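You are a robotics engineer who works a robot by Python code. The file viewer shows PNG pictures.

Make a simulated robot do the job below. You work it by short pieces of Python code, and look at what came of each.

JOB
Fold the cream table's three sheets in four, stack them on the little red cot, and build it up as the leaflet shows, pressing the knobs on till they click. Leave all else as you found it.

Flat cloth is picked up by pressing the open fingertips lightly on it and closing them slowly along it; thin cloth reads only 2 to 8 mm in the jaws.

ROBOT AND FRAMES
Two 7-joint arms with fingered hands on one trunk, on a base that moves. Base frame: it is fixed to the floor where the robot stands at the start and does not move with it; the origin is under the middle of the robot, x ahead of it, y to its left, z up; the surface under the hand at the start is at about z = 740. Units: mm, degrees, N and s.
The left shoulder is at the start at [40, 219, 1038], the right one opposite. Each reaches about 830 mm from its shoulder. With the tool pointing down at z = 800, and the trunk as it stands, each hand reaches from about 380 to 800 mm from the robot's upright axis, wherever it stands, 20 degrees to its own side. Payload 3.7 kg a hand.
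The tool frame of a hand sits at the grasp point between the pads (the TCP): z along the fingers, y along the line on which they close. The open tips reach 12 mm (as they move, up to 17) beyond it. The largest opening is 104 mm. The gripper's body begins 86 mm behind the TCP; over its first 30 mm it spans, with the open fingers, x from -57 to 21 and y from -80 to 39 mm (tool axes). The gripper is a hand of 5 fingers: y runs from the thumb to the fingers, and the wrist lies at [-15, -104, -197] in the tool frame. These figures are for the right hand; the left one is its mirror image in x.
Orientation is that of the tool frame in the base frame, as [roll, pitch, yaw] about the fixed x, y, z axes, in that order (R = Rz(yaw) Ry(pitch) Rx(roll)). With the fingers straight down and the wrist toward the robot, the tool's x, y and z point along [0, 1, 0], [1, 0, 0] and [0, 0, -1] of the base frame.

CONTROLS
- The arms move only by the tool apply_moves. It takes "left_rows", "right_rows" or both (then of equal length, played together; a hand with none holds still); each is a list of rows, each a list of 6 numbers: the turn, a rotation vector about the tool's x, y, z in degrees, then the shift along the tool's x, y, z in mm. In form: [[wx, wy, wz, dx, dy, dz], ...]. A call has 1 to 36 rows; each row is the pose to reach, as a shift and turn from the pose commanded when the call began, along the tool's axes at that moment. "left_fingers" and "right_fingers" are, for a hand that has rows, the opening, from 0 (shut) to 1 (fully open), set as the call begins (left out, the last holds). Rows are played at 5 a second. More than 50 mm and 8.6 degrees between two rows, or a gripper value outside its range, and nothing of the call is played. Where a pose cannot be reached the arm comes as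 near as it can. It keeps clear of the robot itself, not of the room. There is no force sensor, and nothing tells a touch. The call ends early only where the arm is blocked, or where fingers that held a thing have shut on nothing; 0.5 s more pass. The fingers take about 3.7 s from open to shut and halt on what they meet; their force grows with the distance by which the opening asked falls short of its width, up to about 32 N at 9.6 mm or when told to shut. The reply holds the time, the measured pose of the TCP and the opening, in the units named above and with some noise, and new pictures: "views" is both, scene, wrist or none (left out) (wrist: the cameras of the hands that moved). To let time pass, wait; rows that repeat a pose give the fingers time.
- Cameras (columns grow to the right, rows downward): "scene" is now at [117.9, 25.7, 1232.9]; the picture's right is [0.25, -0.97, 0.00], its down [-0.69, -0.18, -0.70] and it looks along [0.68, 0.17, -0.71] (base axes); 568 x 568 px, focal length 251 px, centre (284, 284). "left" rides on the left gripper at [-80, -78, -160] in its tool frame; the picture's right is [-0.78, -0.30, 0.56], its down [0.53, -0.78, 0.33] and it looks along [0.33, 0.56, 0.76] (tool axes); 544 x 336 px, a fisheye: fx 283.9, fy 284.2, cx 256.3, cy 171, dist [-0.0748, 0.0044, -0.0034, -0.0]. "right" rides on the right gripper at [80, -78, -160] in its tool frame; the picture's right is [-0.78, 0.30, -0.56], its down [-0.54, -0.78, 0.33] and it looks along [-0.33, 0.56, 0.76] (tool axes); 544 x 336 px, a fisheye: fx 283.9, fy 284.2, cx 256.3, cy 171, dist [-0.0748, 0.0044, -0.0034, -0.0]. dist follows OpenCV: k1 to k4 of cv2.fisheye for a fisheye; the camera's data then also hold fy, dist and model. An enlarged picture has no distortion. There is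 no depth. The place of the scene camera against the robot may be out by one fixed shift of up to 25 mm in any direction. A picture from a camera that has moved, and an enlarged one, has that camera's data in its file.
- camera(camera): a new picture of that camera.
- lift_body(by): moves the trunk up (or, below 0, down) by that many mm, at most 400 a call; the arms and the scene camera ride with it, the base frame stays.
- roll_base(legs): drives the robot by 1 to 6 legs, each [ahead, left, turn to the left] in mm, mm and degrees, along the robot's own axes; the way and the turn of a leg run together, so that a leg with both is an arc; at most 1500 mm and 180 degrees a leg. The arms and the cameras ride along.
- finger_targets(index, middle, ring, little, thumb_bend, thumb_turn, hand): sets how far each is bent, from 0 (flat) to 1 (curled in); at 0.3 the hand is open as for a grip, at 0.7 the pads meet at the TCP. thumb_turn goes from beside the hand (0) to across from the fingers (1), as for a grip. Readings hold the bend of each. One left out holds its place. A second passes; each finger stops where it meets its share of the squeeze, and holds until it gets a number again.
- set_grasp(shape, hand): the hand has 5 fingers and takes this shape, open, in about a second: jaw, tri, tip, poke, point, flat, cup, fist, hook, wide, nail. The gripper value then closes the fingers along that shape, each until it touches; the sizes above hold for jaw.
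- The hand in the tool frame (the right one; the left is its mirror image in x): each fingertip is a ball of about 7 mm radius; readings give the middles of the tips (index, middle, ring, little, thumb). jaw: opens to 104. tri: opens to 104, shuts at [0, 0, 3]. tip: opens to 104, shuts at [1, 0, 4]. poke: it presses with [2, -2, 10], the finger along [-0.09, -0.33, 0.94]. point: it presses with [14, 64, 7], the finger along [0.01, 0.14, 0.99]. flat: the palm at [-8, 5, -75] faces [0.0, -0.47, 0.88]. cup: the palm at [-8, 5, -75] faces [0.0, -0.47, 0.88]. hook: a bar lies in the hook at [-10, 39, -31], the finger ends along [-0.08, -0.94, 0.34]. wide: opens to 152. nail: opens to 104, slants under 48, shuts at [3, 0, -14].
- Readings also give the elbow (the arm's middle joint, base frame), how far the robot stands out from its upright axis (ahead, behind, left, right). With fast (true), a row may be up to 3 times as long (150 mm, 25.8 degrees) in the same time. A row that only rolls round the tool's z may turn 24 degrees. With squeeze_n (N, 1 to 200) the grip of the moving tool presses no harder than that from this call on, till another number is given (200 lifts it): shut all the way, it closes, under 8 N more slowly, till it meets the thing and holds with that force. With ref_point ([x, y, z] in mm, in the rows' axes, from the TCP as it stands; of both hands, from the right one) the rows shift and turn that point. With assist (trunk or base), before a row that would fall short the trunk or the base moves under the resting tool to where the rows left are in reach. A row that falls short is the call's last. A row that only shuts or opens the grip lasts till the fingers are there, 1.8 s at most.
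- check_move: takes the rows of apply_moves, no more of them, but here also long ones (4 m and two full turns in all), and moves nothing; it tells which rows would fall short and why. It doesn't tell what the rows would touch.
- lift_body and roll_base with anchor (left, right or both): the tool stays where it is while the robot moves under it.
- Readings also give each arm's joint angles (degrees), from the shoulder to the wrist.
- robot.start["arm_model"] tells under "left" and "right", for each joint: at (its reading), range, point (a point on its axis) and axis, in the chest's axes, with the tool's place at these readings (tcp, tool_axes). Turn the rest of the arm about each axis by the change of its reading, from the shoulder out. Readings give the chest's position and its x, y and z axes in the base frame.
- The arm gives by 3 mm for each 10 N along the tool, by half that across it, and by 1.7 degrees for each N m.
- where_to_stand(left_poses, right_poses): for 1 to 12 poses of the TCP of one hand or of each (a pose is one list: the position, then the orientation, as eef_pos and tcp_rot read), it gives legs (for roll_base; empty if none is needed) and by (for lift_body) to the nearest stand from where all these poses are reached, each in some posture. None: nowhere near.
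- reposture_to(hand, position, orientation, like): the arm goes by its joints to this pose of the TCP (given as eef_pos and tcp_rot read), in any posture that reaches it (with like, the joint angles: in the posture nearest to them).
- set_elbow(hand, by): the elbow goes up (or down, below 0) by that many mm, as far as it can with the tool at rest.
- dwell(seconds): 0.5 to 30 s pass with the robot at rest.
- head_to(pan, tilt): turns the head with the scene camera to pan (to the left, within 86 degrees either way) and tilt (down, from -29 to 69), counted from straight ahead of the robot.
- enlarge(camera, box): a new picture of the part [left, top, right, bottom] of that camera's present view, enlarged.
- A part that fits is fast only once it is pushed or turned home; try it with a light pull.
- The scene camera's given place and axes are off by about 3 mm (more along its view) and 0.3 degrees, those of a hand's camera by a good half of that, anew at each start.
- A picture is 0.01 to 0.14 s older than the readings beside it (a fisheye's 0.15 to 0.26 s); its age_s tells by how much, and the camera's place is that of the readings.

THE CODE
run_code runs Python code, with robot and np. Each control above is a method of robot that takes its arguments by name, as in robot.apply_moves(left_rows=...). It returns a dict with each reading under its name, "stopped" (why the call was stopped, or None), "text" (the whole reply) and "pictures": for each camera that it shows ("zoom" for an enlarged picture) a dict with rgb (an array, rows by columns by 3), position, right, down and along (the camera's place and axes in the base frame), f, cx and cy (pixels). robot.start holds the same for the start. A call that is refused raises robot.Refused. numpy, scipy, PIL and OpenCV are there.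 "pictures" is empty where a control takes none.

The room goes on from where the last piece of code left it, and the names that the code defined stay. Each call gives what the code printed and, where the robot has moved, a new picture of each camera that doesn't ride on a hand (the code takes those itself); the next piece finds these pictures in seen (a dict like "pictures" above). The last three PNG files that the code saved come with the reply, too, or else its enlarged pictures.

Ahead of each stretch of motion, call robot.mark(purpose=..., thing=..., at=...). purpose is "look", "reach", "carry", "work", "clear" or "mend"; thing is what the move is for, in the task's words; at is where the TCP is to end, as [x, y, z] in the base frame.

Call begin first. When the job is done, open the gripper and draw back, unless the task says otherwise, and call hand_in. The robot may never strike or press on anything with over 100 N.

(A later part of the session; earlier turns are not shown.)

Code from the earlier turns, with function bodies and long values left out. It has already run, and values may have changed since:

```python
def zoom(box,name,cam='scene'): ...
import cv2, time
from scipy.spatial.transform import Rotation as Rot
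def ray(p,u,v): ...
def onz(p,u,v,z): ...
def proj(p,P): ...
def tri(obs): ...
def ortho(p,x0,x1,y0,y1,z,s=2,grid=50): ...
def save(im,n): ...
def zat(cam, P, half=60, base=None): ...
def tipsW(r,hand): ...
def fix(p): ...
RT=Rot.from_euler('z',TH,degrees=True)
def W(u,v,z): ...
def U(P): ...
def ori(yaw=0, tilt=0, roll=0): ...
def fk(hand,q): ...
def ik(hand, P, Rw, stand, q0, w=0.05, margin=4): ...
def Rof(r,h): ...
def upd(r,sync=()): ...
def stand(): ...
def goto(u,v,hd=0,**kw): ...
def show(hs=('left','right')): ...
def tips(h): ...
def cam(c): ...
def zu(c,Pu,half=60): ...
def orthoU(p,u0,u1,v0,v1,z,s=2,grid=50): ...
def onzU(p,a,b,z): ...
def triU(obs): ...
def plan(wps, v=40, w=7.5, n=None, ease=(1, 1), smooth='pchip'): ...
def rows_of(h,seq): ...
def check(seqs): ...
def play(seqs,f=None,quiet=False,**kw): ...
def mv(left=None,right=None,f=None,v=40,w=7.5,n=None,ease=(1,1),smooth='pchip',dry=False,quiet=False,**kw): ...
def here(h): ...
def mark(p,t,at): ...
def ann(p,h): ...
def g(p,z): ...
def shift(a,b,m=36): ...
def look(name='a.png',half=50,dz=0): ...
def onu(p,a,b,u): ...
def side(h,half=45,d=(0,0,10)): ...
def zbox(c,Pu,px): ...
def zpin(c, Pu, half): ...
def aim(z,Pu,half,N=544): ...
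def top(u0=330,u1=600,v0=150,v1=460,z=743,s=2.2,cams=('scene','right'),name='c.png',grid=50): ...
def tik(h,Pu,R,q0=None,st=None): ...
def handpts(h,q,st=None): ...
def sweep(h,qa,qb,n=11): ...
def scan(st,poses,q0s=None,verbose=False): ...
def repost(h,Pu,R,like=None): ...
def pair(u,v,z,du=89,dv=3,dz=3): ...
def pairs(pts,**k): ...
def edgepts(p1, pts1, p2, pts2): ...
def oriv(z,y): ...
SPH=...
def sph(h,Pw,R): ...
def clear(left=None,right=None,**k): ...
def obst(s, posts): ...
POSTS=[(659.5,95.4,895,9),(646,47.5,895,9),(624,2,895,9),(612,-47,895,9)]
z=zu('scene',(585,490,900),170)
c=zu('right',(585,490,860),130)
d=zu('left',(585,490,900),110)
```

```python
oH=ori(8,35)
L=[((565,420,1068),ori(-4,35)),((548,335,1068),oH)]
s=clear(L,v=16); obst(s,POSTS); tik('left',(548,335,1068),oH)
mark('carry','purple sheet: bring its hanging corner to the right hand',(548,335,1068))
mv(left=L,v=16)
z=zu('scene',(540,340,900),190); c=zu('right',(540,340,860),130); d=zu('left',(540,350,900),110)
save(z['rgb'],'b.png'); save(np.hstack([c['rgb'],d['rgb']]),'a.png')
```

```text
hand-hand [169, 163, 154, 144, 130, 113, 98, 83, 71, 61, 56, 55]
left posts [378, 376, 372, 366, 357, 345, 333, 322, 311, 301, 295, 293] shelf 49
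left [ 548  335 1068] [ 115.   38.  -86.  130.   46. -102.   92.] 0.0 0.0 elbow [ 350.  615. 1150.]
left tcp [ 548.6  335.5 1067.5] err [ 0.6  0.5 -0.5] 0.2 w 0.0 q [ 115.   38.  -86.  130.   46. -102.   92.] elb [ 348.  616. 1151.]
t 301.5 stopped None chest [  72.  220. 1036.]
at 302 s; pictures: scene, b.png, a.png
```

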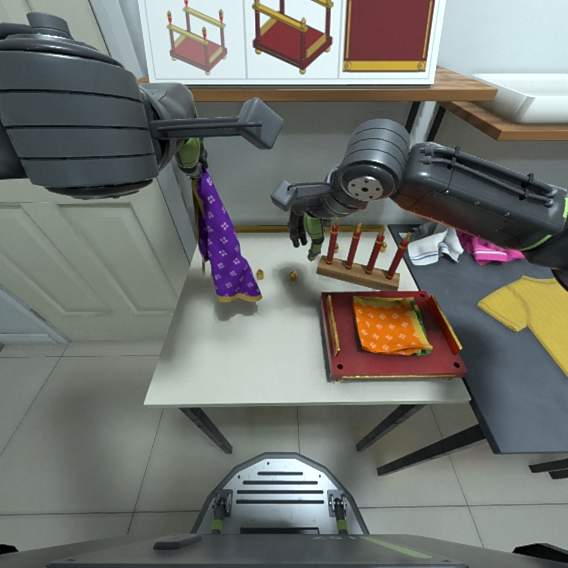

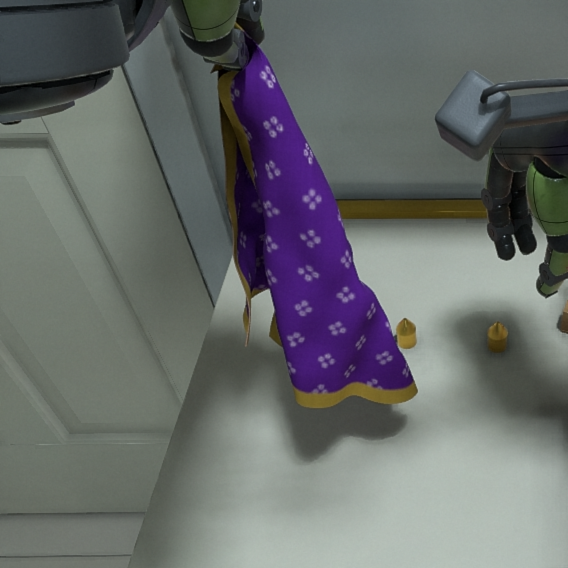

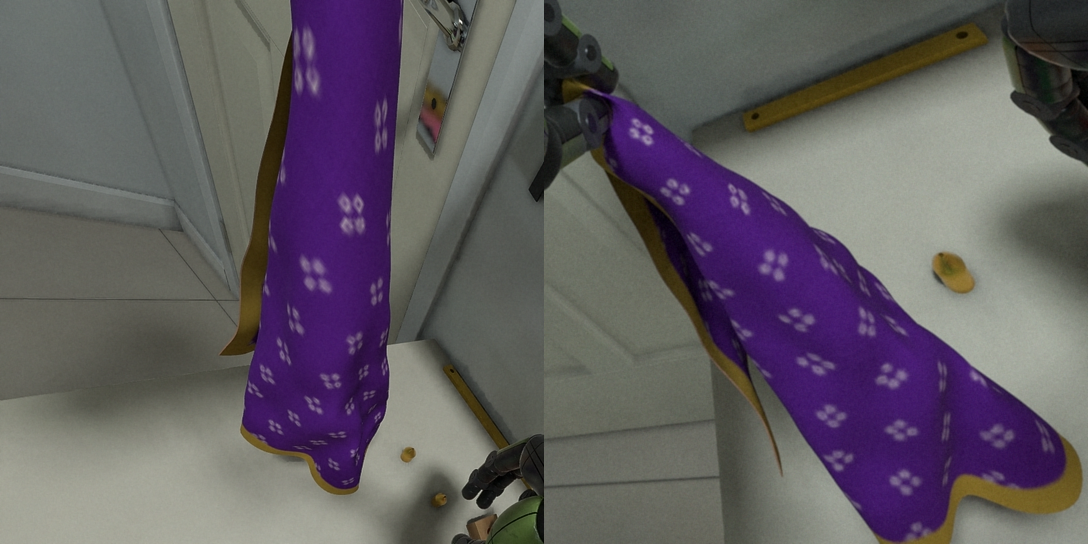

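```python
print('P4',triU([(z,248,347),(c,219,354),(d,780-544,476)]))
z=zu('scene',(505,360,890),55); c=zu('right',(505,360,890),55); d=zu('left',(505,360,890),55)
save(z['rgb'],'b.png'); save(np.hstack([c['rgb'],d['rgb']]),'a.png')
```

```text
P4 (array([488.5, 353.5, 892. ]), [1.8, 1.6, 2.4])
at 304 s; pictures: b.png, a.png
```

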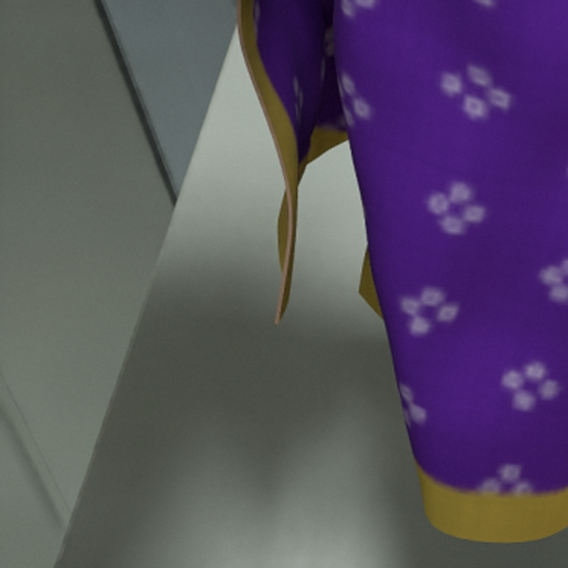

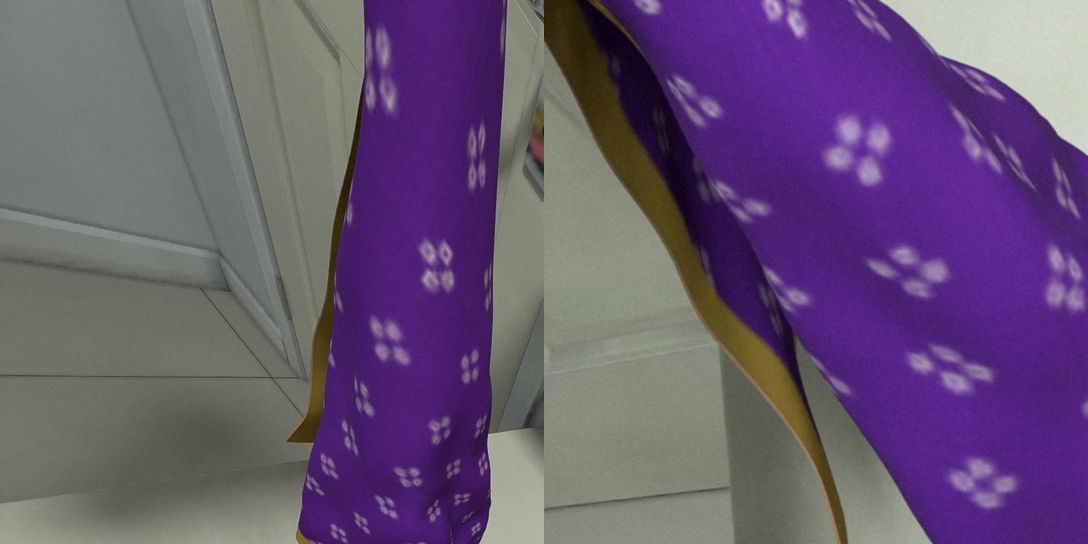

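```python
import time
time.sleep(3)
z=zu('scene',(500,355,895),55); c=zu('right',(500,355,895),55); d=zu('left',(500,355,895),55)
save(z['rgb'],'b.png'); save(np.hstack([c['rgb'],d['rgb']]),'a.png')
```

```text
at 304 s; pictures: b.png, a.png
```

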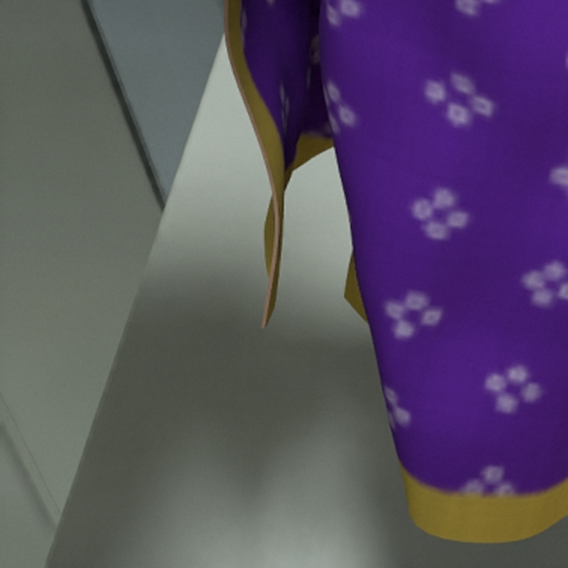

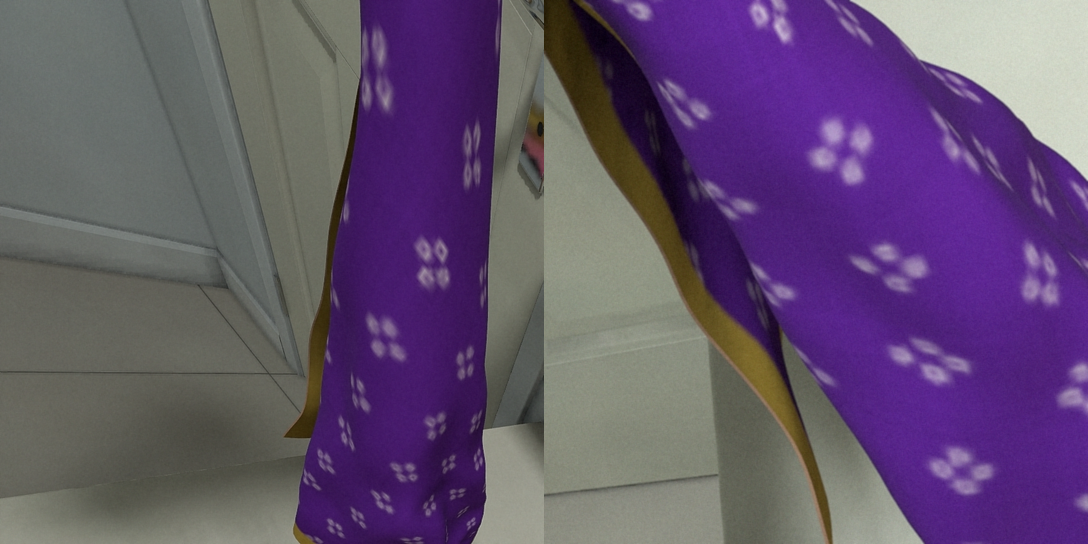

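```python
print('P2 ray',onu(z,345,295,530),onu(z,345,295,560),onu(z,345,295,590))
oH2=ori(62,16)
L=[((560,345,1068),oH2)]
s=clear(L,w=4); obst(s,POSTS); tik('left',*L[0]); r=mv(left=L,w=4,dry=True)
```

```text
P2 ray [530.  356.2 861.3] [560.  368.8 830.2] [590.  381.4 799.1]
hand-hand [54, 52, 50, 50, 51, 50, 48, 47, 48, 51, 55, 60, 62, 65, 68, 70, 71]
left posts [293, 293, 293, 294, 294, 294, 294, 295, 294, 293, 292, 292, 291, 290, 289, 288, 288] shelf 64
left [ 560  345 1068] [ 137.    9. -116.   88.   94. -111.  121.] 0.0 0.0 elbow [ 332.  470. 1263.]
17 rows
every row is in reach
left fingertips at the last pose, as now bent (base frame): [[525.0, 404.0, 1064.0], [508.0, 410.0, 1064.0], [485.0, 396.0, 1129.0], [473.0, 398.0, 1133.0], [513.0, 398.0, 1062.0]]
at 304 s; pictures: scene
```

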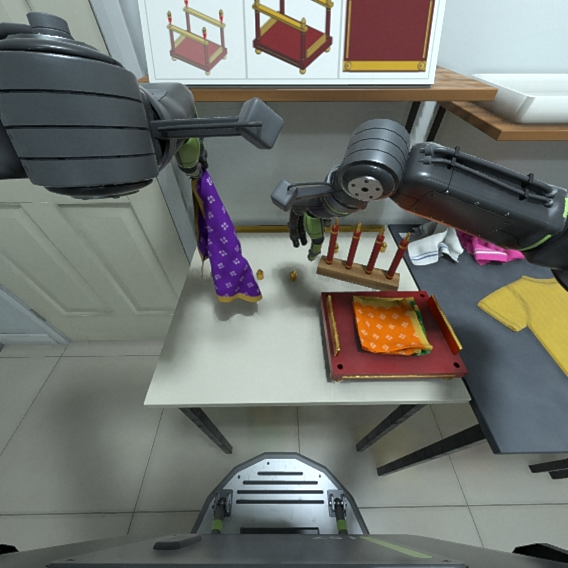

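```python
mark('work','purple sheet: turn its corner to the right hand',(552,345,1068))
mv(left=[((552,345,1068),oH2)],w=5)
time.sleep(3)
z=zu('scene',(540,340,880),150); c=zu('right',(540,340,850),120); d=zu('left',(540,350,880),110)
save(z['rgb'],'b.png'); save(np.hstack([c['rgb'],d['rgb']]),'a.png')
```

```text
left tcp [ 552.4  344.9 1067.3] err [ 0.4 -0.1 -0.7] 0.1 w 0.0 q [ 140.    8. -119.   90.   97. -109.  122.] elb [ 320.  467. 1274.]
t 307.6 stopped None chest [  72.1  219.2 1035.9]
at 308 s; pictures: scene, b.png, a.png
```

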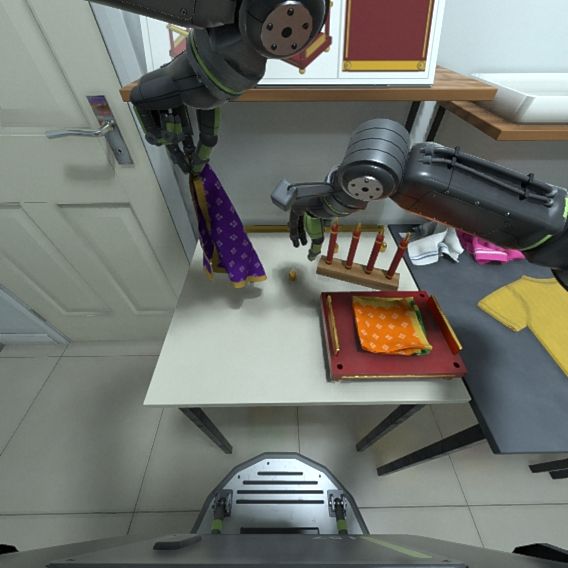

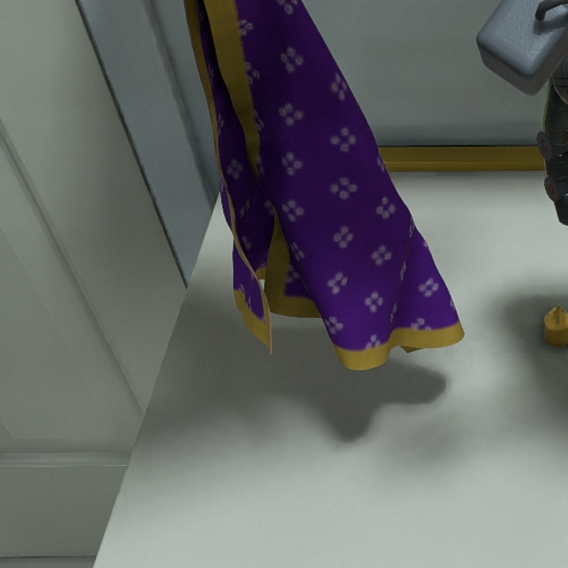

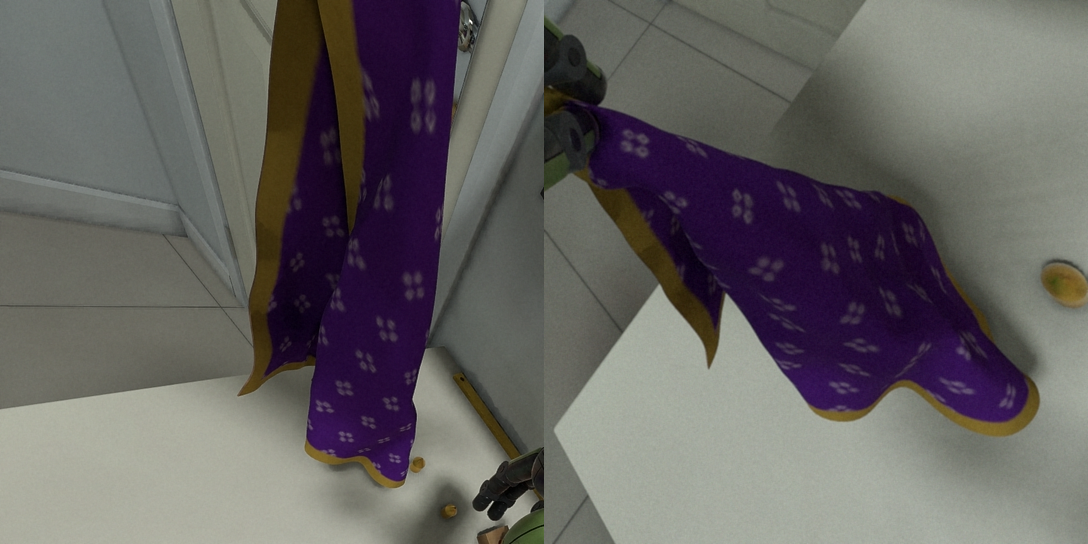

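```python
time.sleep(2)
z=zu('scene',(530,345,870),90); c=zu('right',(530,345,850),120); d=zu('left',(530,350,870),90)
save(z['rgb'],'b.png'); save(np.hstack([c['rgb'],d['rgb']]),'a.png')
```

```text
at 308 s; pictures: b.png, a.png
```

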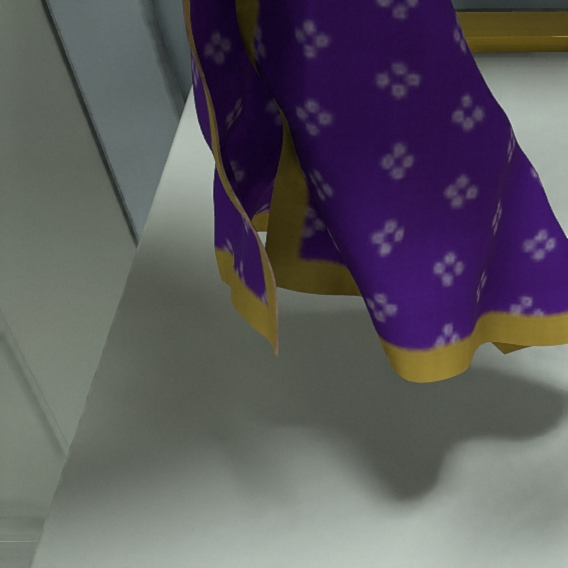

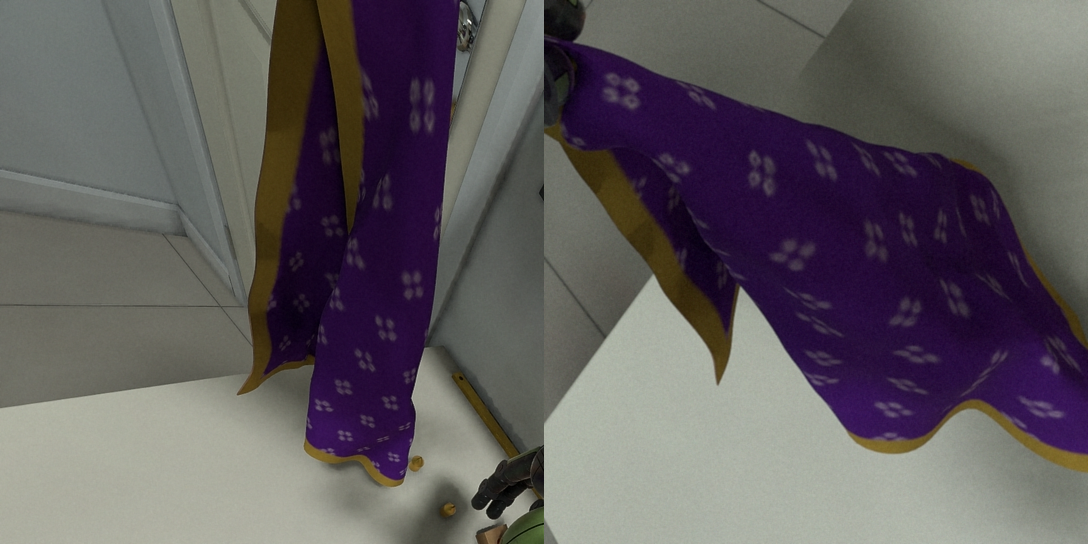

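```python
print('P4',triU([(z,277,357),(c,237,395),(d,719-544,386)]))
print('P4 inner',triU([(z,266,303),(c,272,365),(d,723-544,322)]))
print('lobe',triU([(z,410,382),(c,308,452),(d,858-544,444)]))
print('bottom edge',triU([(z,216,262),(c,312,364)]))
st=stand()
def orB(yaw,pitch,tilt=0):
    # pinch line horizontal at azimuth yaw; fingers swing forward by pitch about it
    return ori(yaw,tilt)*Rot.from_euler('y',pitch,degrees=True)
for p in (45,60,75):
    R_=orB(108,-p); print(p,(RT.inv()*R_).as_matrix()[:,2].round(2),end=' '); tik('right',(505,342,895),R_)
for vb in (220,280):
  st=(72,vb,0,1036)
  print('base v',vb)
  q=None
  for P,R_ in (((505,342,895),orB(108,-60)),((400,360,1000),orB(95,-25,20)),((385,425,990),orB(90,-15,35)),((385,310,870),orB(90,-10,15)),((385,205,763),orB(90,-10,0))): q=tik('right',P,R_,q,st)
  q=None
  for P,R_ in (((560,425,990),ori(62,10)),((560,310,870),ori(65,0)),((560,205,760),ori(70,-10))): q=tik('left',P,R_,q,st)
```

```text
P4 (array([485.9, 335.5, 882. ]), [1.9, 3.0, 3.5])
P4 inner (array([506.8, 344. , 889. ]), [2.7, 4.2, 1.9])
lobe (array([504.6, 301.2, 848.9]), [3.4, 2.0, 4.2])
bottom edge (array([546., 371., 862.]), [2.5, 2.5])
45 [ 0.67  0.22 -0.71] right [505 342 895] [ 93.  20. -91. 114.  56. -43. -14.] 0.0 0.0 elbow [ 414.  -91. 1050.]
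60 [ 0.82  0.27 -0.5 ] right [505 342 895] [ 92.  21. -98. 121.  25. -43.   3.] 0.0 0.0 elbow [ 412.  -97. 1043.]
75 [ 0.92  0.3  -0.26] right [505 342 895] [  85.   21. -102.  124.   -3.  -47.   10.] 0.0 0.0 elbow [ 410. -100. 1007.]
base v 220
right [505 342 895] [ 92.  21. -98. 121.  25. -43.   3.] 0.0 0.0 elbow [ 413.  -97. 1043.]
right [ 400  360 1000] [101.  20. -79. 124.  66. -48.  22.] 0.0 0.0 elbow [ 408.  -91. 1100.]
right [385 425 990] [ 85.  12. -75. 121.  47. -44.  35.] 0.0 0.0 elbow [ 424.  -46. 1016.]
right [385 310 870] [ 85.  28. -86. 129.  65. -45.  17.] 0.0 0.0 elbow [ 398. -133. 1013.]
right [385 205 763] [ 81.  40. -98. 132.  62. -48.   5.] 0.0 0.0 elbow [ 361. -191.  994.]
left [560 425 990] [ 136.   23. -125.  102.   91.  -99.  125.] 0.0 0.0 elbow [ 326.  547. 1243.]
left [560 310 870] [ 119.    9. -122.   93.   95.  -92.  140.] 0.0 0.0 elbow [ 391.  468. 1182.]
left [560 205 760] [ 103.   -5. -121.   75.   96.  -85.  146.] 0.0 0.0 elbow [ 419.  391. 1095.]
base v 280
right [505 342 895] [ 91.  34. -98. 128.  27. -38.  -2.] 0.0 0.0 elbow [ 385.  -99. 1038.]
right [ 400  360 1000] [104.  33. -80. 131.  73. -43.  16.] 0.0 0.0 elbow [ 378.  -96. 1105.]
right [385 425 990] [ 86.  24. -75. 130.  52. -41.  33.] 0.0 0.0 elbow [ 408.  -52. 1022.]
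right [385 310 870] [ 85.  41. -85. 135.  73. -43.   7.] 0.0 0.0 elbow [ 361. -135. 1015.]
right [385 205 763] [ 79.  54. -97. 135.  70. -46.  -9.] 0.0 0.0 elbow [ 309. -185.  997.]
left [560 425 990] [ 133.   14. -121.   97.   95. -101.  128.] 0.0 0.0 elbow [ 343.  557. 1245.]
left [560 310 870] [ 117.   -1. -120.   84.   98.  -95.  140.] 0.0 0.0 elbow [ 396.  474. 1173.]
left [560 205 760] [ 100.  -16. -120.   61.   99.  -88.  143.] 0.0 0.0 elbow [ 408.  394. 1079.]
at 308 s; pictures: none, as the robot has not moved
```

```python
oK=orB(112,-65)
R=[((490,195,905),orB(50,-15)),((445,270,912),orB(90,-45)),((462,326,908),oK)]
s=clear(None,R)
o=[]
for Pw,R_ in s['right']:
    A=np.array([U(p) for p in sph('right',Pw,R_)]); o.append(round((np.hypot(A[:,0]-552,A[:,1]-345)-SPH[:,3]-(10+np.clip(1068-A[:,2],0,260)*.33)).min()))
print(o); obst(s,POSTS); r=mv(right=R,dry=True)
```

```text
hand-hand [70, 67, 66, 67, 71, 77, 85, 87, 93, 101, 110, 118, 125, 132, 136, 138, 138]
[91, 82, 70, 61, 56, 53, 52, 55, 59, 58, 57, 52, 43, 33, 23, 18, 15]
right posts [80, 95, 119, 143, 165, 187, 202, 216, 228, 239, 248, 253, 258, 260, 259, 259, 258] shelf 91
17 rows
every row is in reach
right fingertips at the last pose, as now bent (base frame): [[411.0, 396.0, 898.0], [418.0, 400.0, 914.0], [391.0, 352.0, 954.0], [390.0, 350.0, 967.0], [435.0, 358.0, 906.0]]
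at 308 s; pictures: scene
```

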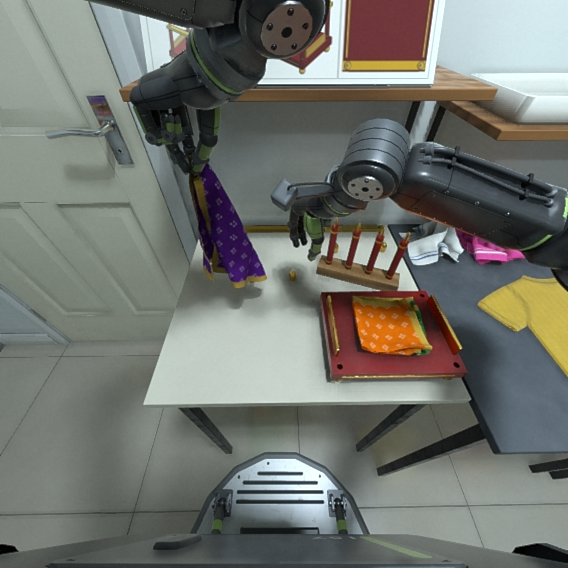

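```python
mark('reach','purple sheet: hanging corner',(462,326,908))
mv(right=R,f=26)
z=zu('scene',(500,340,890),70); c=zu('right',(495,340,888),50); d=zu('left',(495,340,888),50)
save(ann(z,'right'),'b.png'); save(np.hstack([ann(c,'right'),ann(d,'right')]),'a.png')
```

```text
right tcp [462.1 324.9 907.6] err [ 0.1 -1.1 -0.4] 0.3 w 24.8 q [ 86.  26. -94. 132.  20. -47.  -1.] elb [ 403. -122. 1017.]
t 311.9 stopped None chest [  71.8  219.6 1035.9]
at 312 s; pictures: scene, b.png, a.png
```

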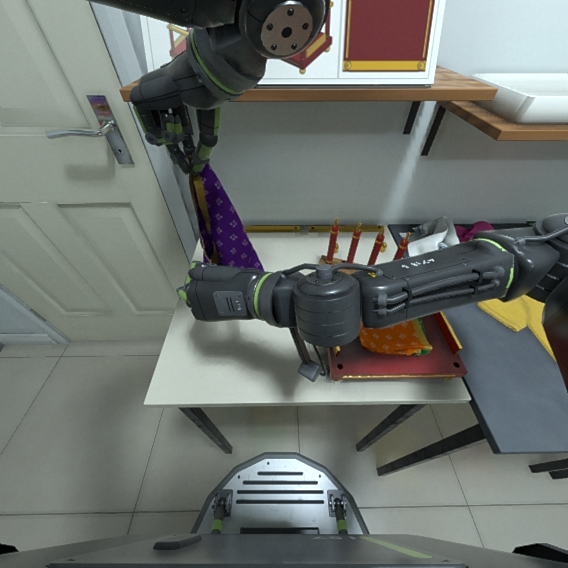

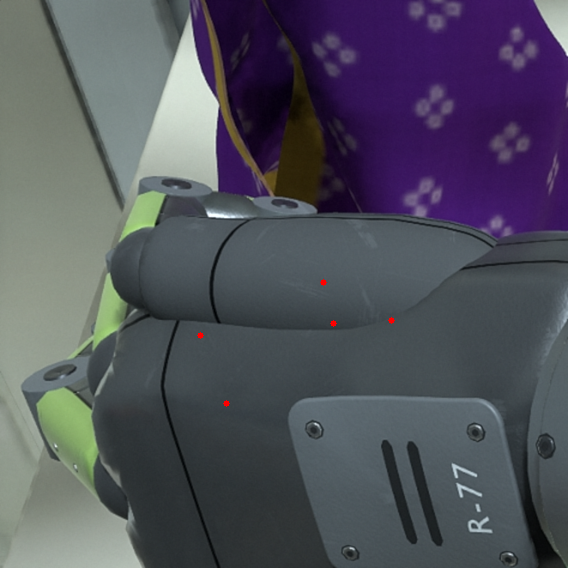

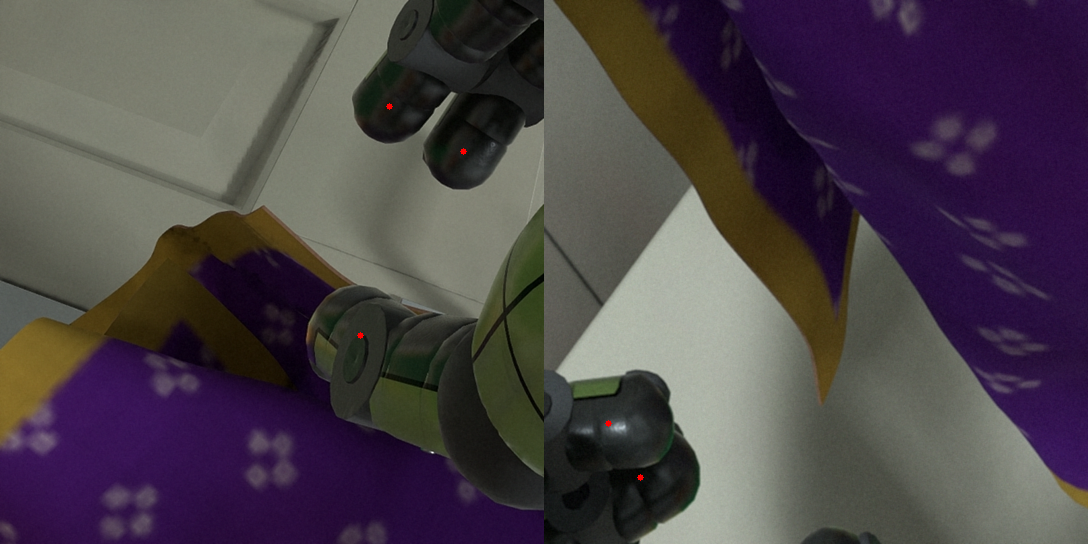

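```python
print('tip',triU([(c,262,207),(d,822-544,404)]))
print('inner',triU([(c,264,249),(d,838-544,315)]))
print('bend',triU([(c,352,285),(d,757-544,280)]))
print('P2',triU([(c,188,271),(z,272,178)]))
Pg=np.array([503,342,891.])
ims=[]
for p in (c,d):
    im=p['rgb'].copy()
    T=oK.apply(np.array([[8,18,4],[-9,18,4],[0,-19,2],[0,0,3]]))+W(*Pg)
    for q,col in zip(proj(p,T),((255,0,0),(255,0,0),(0,255,0),(255,255,255))): cv2.circle(im,(int(q[0]),int(q[1])),5,col,-1)
    ims.append(im)
save(np.hstack(ims),'a.png')
```

```text
tip (array([485.7, 334.4, 879.6]), [2.8, 2.8])
inner (array([501.5, 339.9, 882.2]), [1.6, 1.6])
bend (array([501. , 343.2, 903.6]), [2.2, 2.2])
P2 (array([557.3, 365.3, 864.9]), [8.2, 8.2])
at 312 s; pictures: a.png
```

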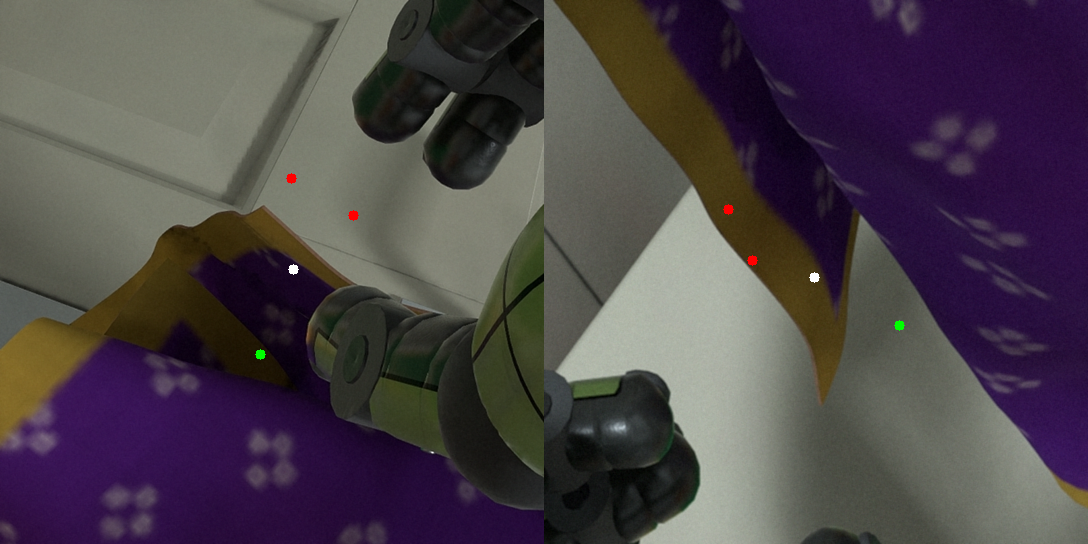

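```python
mark('reach','purple sheet: hanging corner',(508,344,888))
mv(right=[((508,344,888),oK)],v=14)
c=zu('right',(505,342,888),40); d=zu('left',(505,342,888),40)
save(np.hstack([ann(c,'right'),ann(d,'right')]),'a.png')
```

```text
right tcp [509.1 343.  887.8] err [ 1.1 -1.  -0.2] 0.3 w 24.8 q [ 85.  24. -95. 121.  19. -39.  -4.] elb [ 406. -109. 1008.]
t 313.6 stopped None chest [  71.9  219.7 1035.9]
at 314 s; pictures: scene, a.png
```

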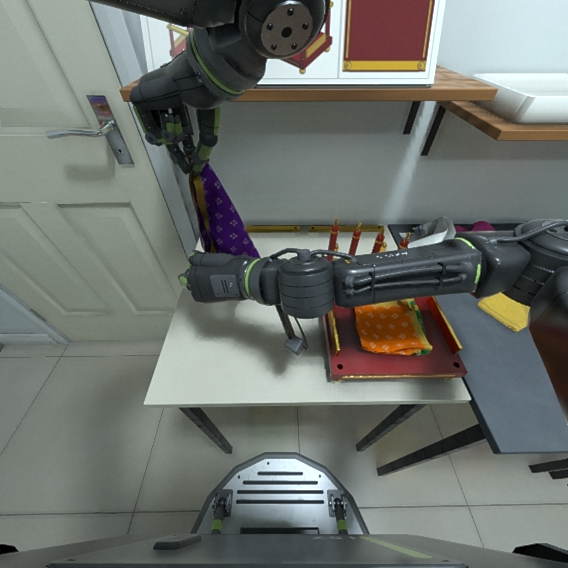

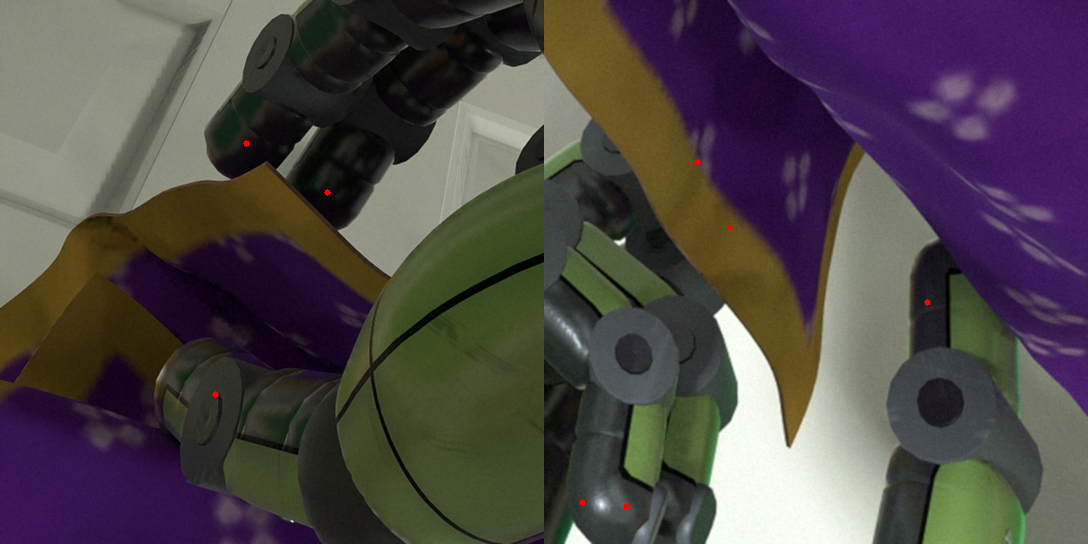

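```python
mv(right=[((508,344,888),oK)],f=0,n=8,squeeze_n=10)
c=zu('right',(505,342,888),40); d=zu('left',(505,342,888),40)
save(np.hstack([c['rgb'],d['rgb']]),'a.png')
R=[((470,345,900),orB(108,-58)),((420,385,975),orB(97,-30,15)),((400,420,1015),orB(90,-15,28))]
L=[((556,350,1062),oH2),((562,388,1035),ori(62,13)),((565,420,1015),ori(62,10))]
s=clear(L,R); obst(s,POSTS); r=mv(L,R,dry=True)
for i in range(len(s['left'])): print(round(np.linalg.norm(s['left'][i][0]-s['right'][i][0])),end=' ')
```

```text
right tcp [508.8 342.9 887.9] err [ 0.8 -1.1 -0.1] 0.4 w 0.0 q [ 85.  24. -95. 121.  19. -39.  -4.] elb [ 406. -109. 1008.]
t 317.1 stopped None chest [  71.8  219.6 1035.9]
hand-hand [119, 124, 117, 104, 85, 70, 60, 54, 49, 45, 44]
left posts [291, 289, 289, 291, 294, 297, 298, 300, 302, 304, 304] shelf 52
right posts [239, 260, 279, 295, 309, 323, 339, 352, 352, 351, 351] shelf 222
11 rows
every row is in reach
left fingertips at the last pose, as now bent (base frame): [[523.0, 479.0, 1011.0], [504.0, 483.0, 1011.0], [484.0, 477.0, 1078.0], [472.0, 479.0, 1082.0], [509.0, 473.0, 1010.0]]
right fingertips at the last pose, as now bent (base frame): [[340.0, 465.0, 1010.0], [357.0, 467.0, 1013.0], [361.0, 427.0, 1073.0], [372.0, 424.0, 1080.0], [351.0, 459.0, 1008.0]]
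185 184 178 169 162 156 154 157 161 164 165
at 317 s; pictures: scene, a.png
```

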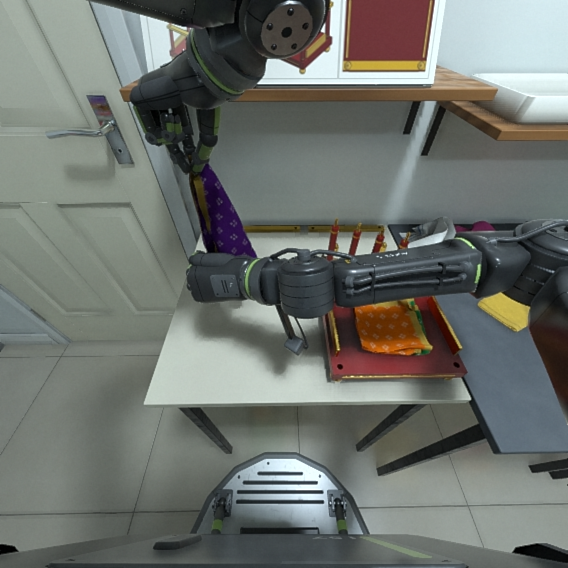

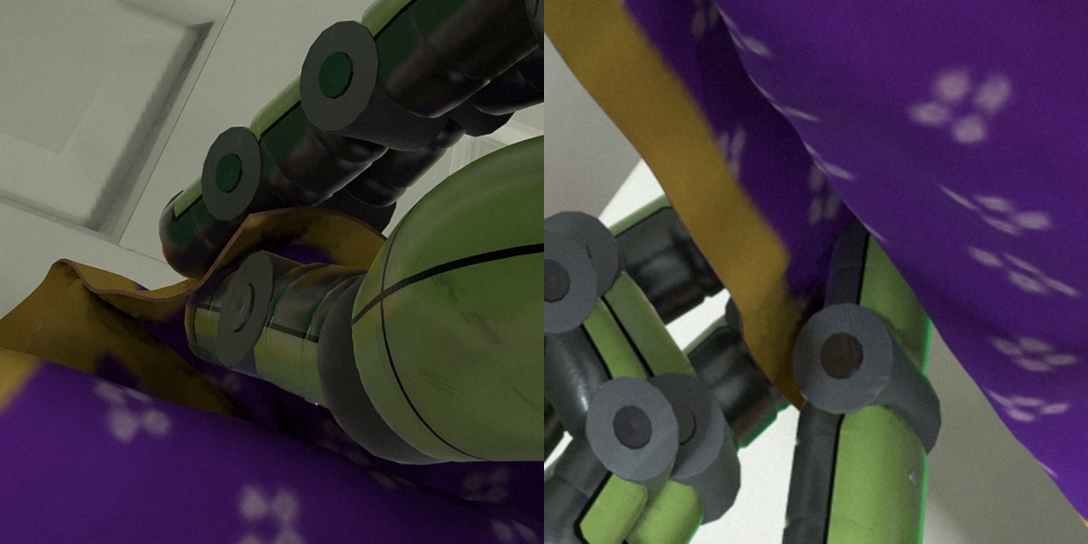

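```python
oR4=orB(90,-18,26); oL4=ori(64,8)
R=[((465,346,905),orB(107,-58)),((403,385,975),orB(97,-32,14)),((387,420,1015),oR4)]
L=[((556,350,1060),oH2),((562,388,1033),ori(63,12)),((565,420,1015),oL4)]
s=clear(L,R,v=22)
print([round(np.linalg.norm(s['left'][i][0]-s['right'][i][0])) for i in range(len(s['left']))])
mark('work','purple sheet: spread it between the hands',(387,420,1015))
mv(L,R,v=22)
time.sleep(2)
z=zu('scene',(490,420,890),190); c=zu('right',(490,420,890),150); d=zu('left',(490,420,890),150)
save(z['rgb'],'b.png'); save(np.hstack([c['rgb'],d['rgb']]),'a.png')
```

```text
hand-hand [119, 122, 124, 122, 114, 102, 91, 84, 79, 72, 69, 68]
[185, 183, 180, 177, 172, 170, 168, 169, 172, 175, 177, 178]
left tcp [ 564.4  421.6 1014.4] err [-0.6  1.6 -0.6] 0.1 w 0.0 q [ 137.   23. -122.   98.   94. -102.  122.] elb [ 324.  545. 1247.]
right tcp [ 388.2  420.2 1014.1] err [ 1.2  0.2 -0.9] 0.3 w 0.0 q [ 91.   8. -70. 118.  59. -56.  27.] elb [ 426.  -23. 1051.]
t 320.0 stopped None chest [  72.   220.7 1036.8]
at 321 s; pictures: scene, b.png, a.png
```

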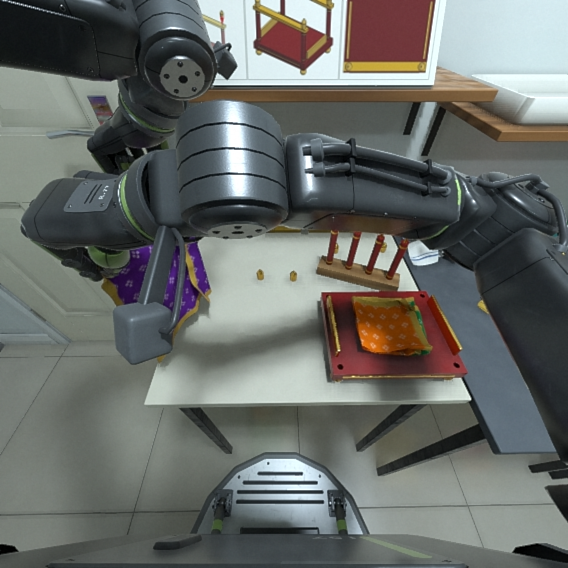

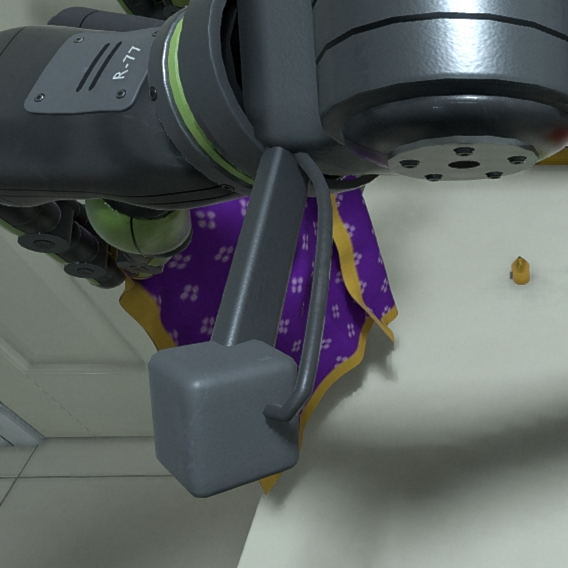

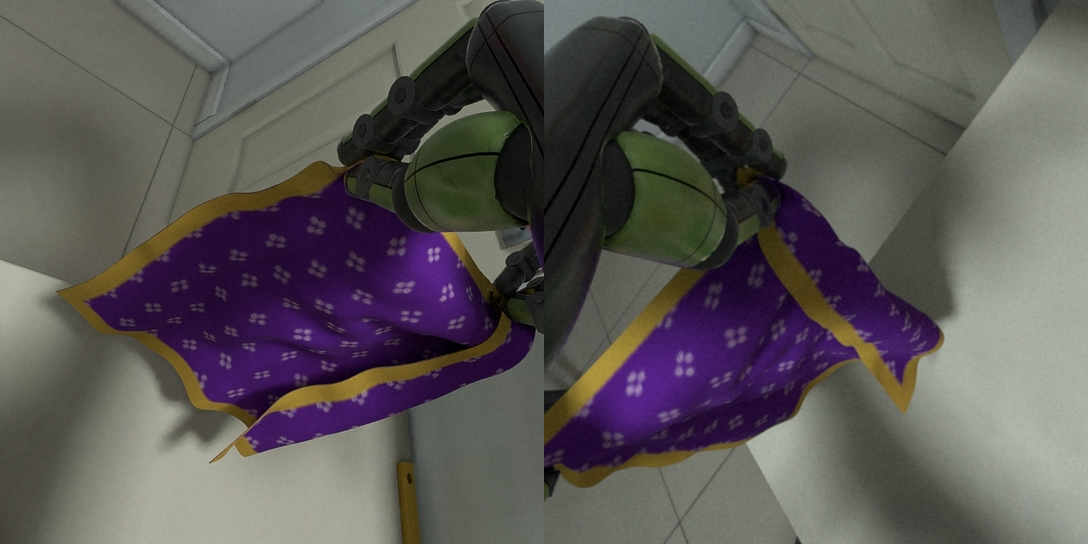

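```python
print('P2',triU([(c,209,463),(d,907-544,412),(z,394,341)]))
print('P2 inner',triU([(d,901-544,386),(z,384,327)]))
print('lobe',triU([(d,942-544,337),(z,397,312)]))
print('P3',triU([(c,56,291),(z,266,493)]))
print('edge mid',triU([(d,853-544,340),(z,352,280)]))
for yaw,t in ((75,0),(85,0),(85,15),(90,-10)):
    print(yaw,t,end=' ');tik('left',(580,425,985),ori(yaw,t))
```

```text
P2 (array([489.8, 355.7, 820.4]), [2.6, 2.8, 3.8])
P2 inner (array([500.6, 364.5, 828.6]), [2.1, 2.1])
lobe (array([538.9, 367.9, 801.7]), [1.6, 1.6])
P3 (array([342.1, 390.2, 875.9]), [0.4, 0.4])
edge mid (array([510.4, 385.1, 872.8]), [2.7, 2.7])
75 0 left [580 425 985] [ 131.   23. -123.   89.   98. -102.  126.] 0.0 0.0 elbow [ 345.  545. 1225.]
85 0 left [580 425 985] [ 129.   20. -124.   83.  102. -106.  133.] 0.0 0.0 elbow [ 353.  531. 1222.]
85 15 left [580 425 985] [ 129.   12. -128.   83.   98. -111.  135.] 0.0 0.0 elbow [ 364.  487. 1224.]
90 -10 left [580 425 985] [ 129.   25. -122.   82.  107. -103.  134.] 0.0 0.0 elbow [ 348.  554. 1215.]
at 321 s; pictures: none, as the robot has not moved
```

```python
R=[((388,320,1000),orB(90,-15,18)),((388,268,972),orB(90,-12,10)),((388,275,945),orB(90,-12,10)),((388,385,835),orB(90,-10,15))]
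L=[((565,320,1000),ori(64,6)),((565,268,972),ori(64,4)),((565,275,945),ori(64,4)),((556,375,848),ori(58,0))]
s=clear(L,R,v=20); obst(s,POSTS); r=mv(L,R,v=20,dry=True)
print([round(np.linalg.norm(s['left'][i][0]-s['right'][i][0])) for i in range(len(s['left']))])
q=None
for P,R_ in R: q=tik('right',P,R_,q)
q=None
for P,R_ in L: q=tik('left',P,R_,q)
```

```text
hand-hand [67, 66, 65, 63, 61, 59, 56, 51, 48, 48, 48, 48, 47, 46, 46, 45, 45, 45, 46, 46]
left posts [306, 299, 285, 269, 252, 236, 220, 203, 186, 179, 175, 176, 169, 164, 162, 165, 171, 179, 185, 187] shelf 40
right posts [371, 367, 362, 352, 342, 332, 322, 312, 303, 297, 295, 294, 291, 289, 285, 282, 280, 280, 281, 281] shelf 231
20 rows
every row is in reach
left fingertips at the last pose, as now bent (base frame): [[519.0, 432.0, 844.0], [500.0, 437.0, 844.0], [485.0, 444.0, 912.0], [474.0, 447.0, 917.0], [505.0, 426.0, 845.0]]
right fingertips at the last pose, as now bent (base frame): [[333.0, 427.0, 830.0], [349.0, 431.0, 831.0], [357.0, 407.0, 899.0], [369.0, 405.0, 906.0], [343.0, 420.0, 829.0]]
[178, 178, 177, 177, 177, 177, 177, 177, 177, 177, 177, 177, 176, 175, 174, 173, 171, 170, 169, 169]
right [ 388  320 1000] [ 91.  23. -65. 126.  77. -60.  16.] 0.0 0.0 elbow [ 408. -108. 1049.]
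right [388 268 972] [ 90.  30. -65. 128.  86. -65.   9.] 0.0 0.0 elbow [ 394. -142. 1044.]
right [388 275 945] [ 87.  29. -68. 129.  81. -63.  10.] 0.0 0.0 elbow [ 395. -139. 1028.]
right [388 385 835] [ 70.  13. -80. 118.  54. -54.  14.] 0.0 0.0 elbow [406. -51. 936.]
left [ 565  320 1000] [ 131.    8. -118.   87.   99. -103.  127.] 0.0 0.0 elbow [ 354.  465. 1240.]
left [565 268 972] [ 127.    1. -117.   81.  101. -102.  130.] 0.0 0.0 elbow [ 369.  424. 1223.]
left [565 275 945] [ 125.    2. -118.   84.  100. -100.  133.] 0.0 0.0 elbow [ 376.  430. 1213.]
left [556 375 848] [ 120.   20. -127.  105.   86.  -86.  136.] 0.0 0.0 elbow [ 379.  531. 1181.]
at 321 s; pictures: scene
```

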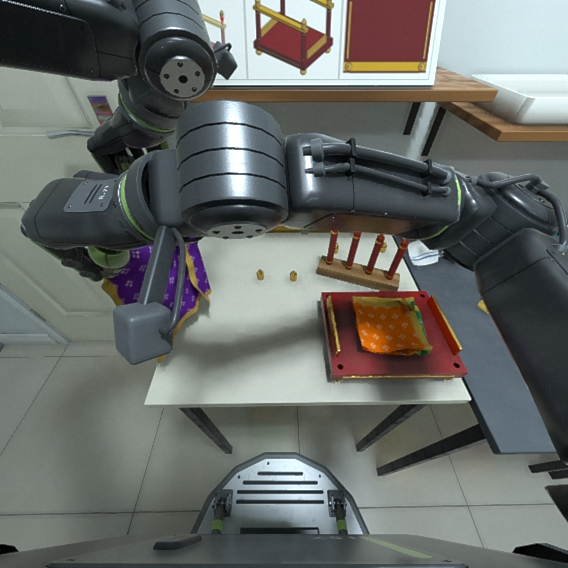

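```python
mark('work','purple sheet: lay its lower edge on the table',(556,375,848))
mv(L,R,v=20)
z=zu('scene',(480,300,780),190); c=zu('right',(480,280,770),150); d=zu('left',(480,280,770),150)
save(z['rgb'],'b.png'); save(np.hstack([c['rgb'],d['rgb']]),'a.png')
```

```text
left tcp [557.  375.  847.7] err [ 1.  -0.  -0.3] 0.2 w 0.0 q [ 119.   21. -124.  105.   85.  -88.  136.] elb [ 381.  537. 1172.]
right tcp [388.3 385.  834.3] err [ 0.3  0.  -0.7] 0.3 w 0.0 q [ 74.  13. -83. 118.  54. -52.  17.] elb [412. -53. 952.]
t 325.8 stopped None chest [  72.1  220.3 1035. ]
at 326 s; pictures: scene, b.png, a.png
```

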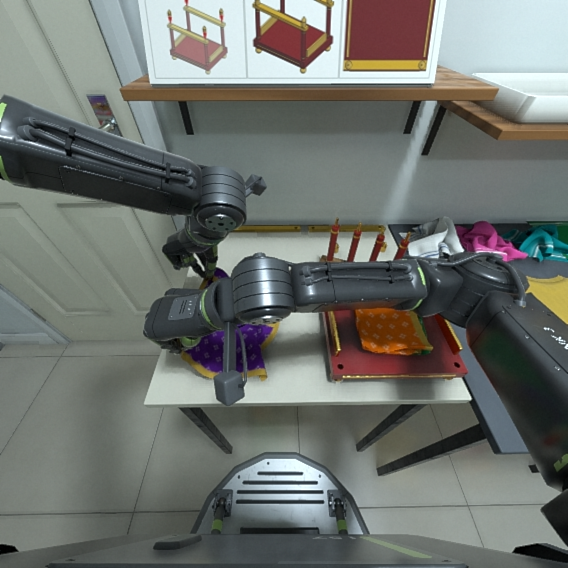

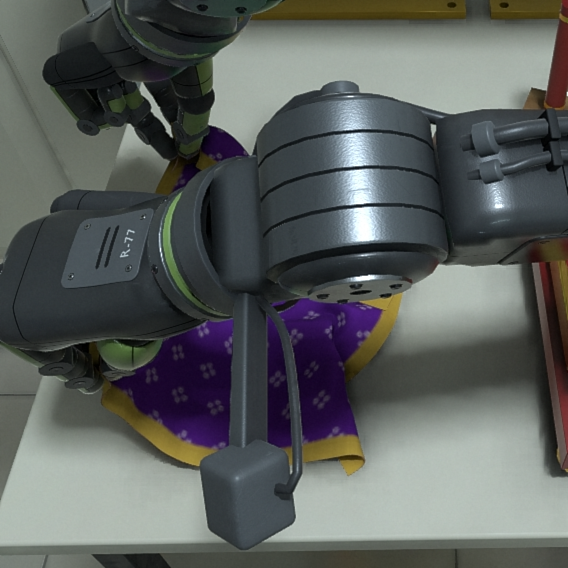

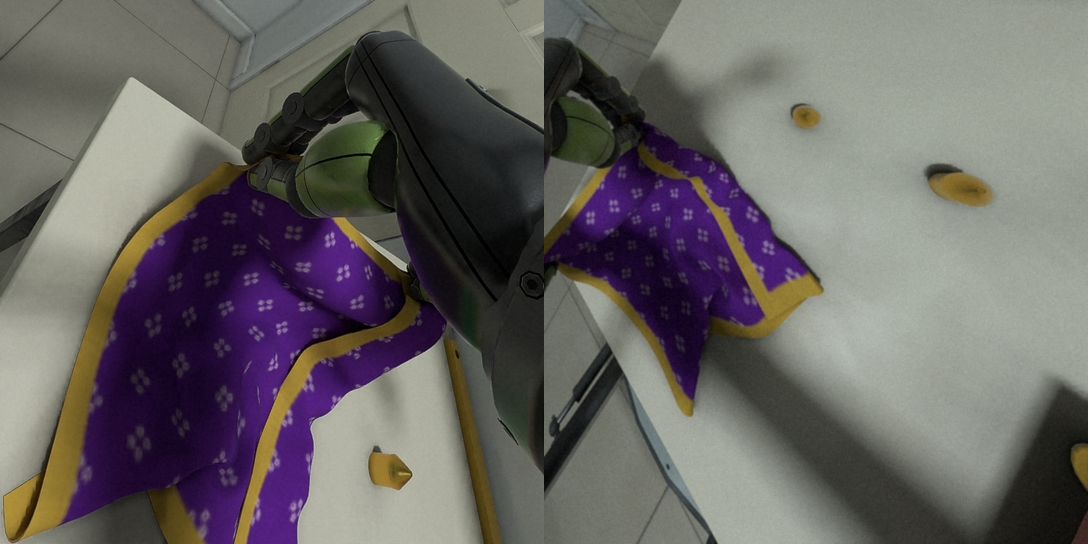

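```python
ps=top(340,620,170,450,745,s=2.0,cams=('left','right'),name='a.png')
c=zu('right',(505,220,748),50); d=zu('left',(505,220,748),50); save(np.hstack([c['rgb'],d['rgb']]),'b.png')
```

```text
Traceback (most recent call last):
  File "code151", line 2, in <module>
    c=zu('right',(505,220,748),50); d=zu('left',(505,220,748),50); save(np.hstack([c['rgb'],d['rgb']]),'b.png')
  File "code11", line 28, in zu
    base=cam(c); z=zat(c,W(*Pu),half,base); return fix(z) if c=='scene' else z
                   ~~~^^^^^^^^^^^^^^^^^^^^
  File "code6", line 12, in zat
    return robot.enlarge(camera=cam,box=[int(round(b)) for b in box])['pictures']['zoom']
           ~~~~~~~~~~~~~^^^^^^^^^^^^^^^^^^^^^^^^^^^^^^^^^^^^^^^^^^^^^
Refused: 382 is not a number from 0 to 336
at 326 s; pictures: a.png
```

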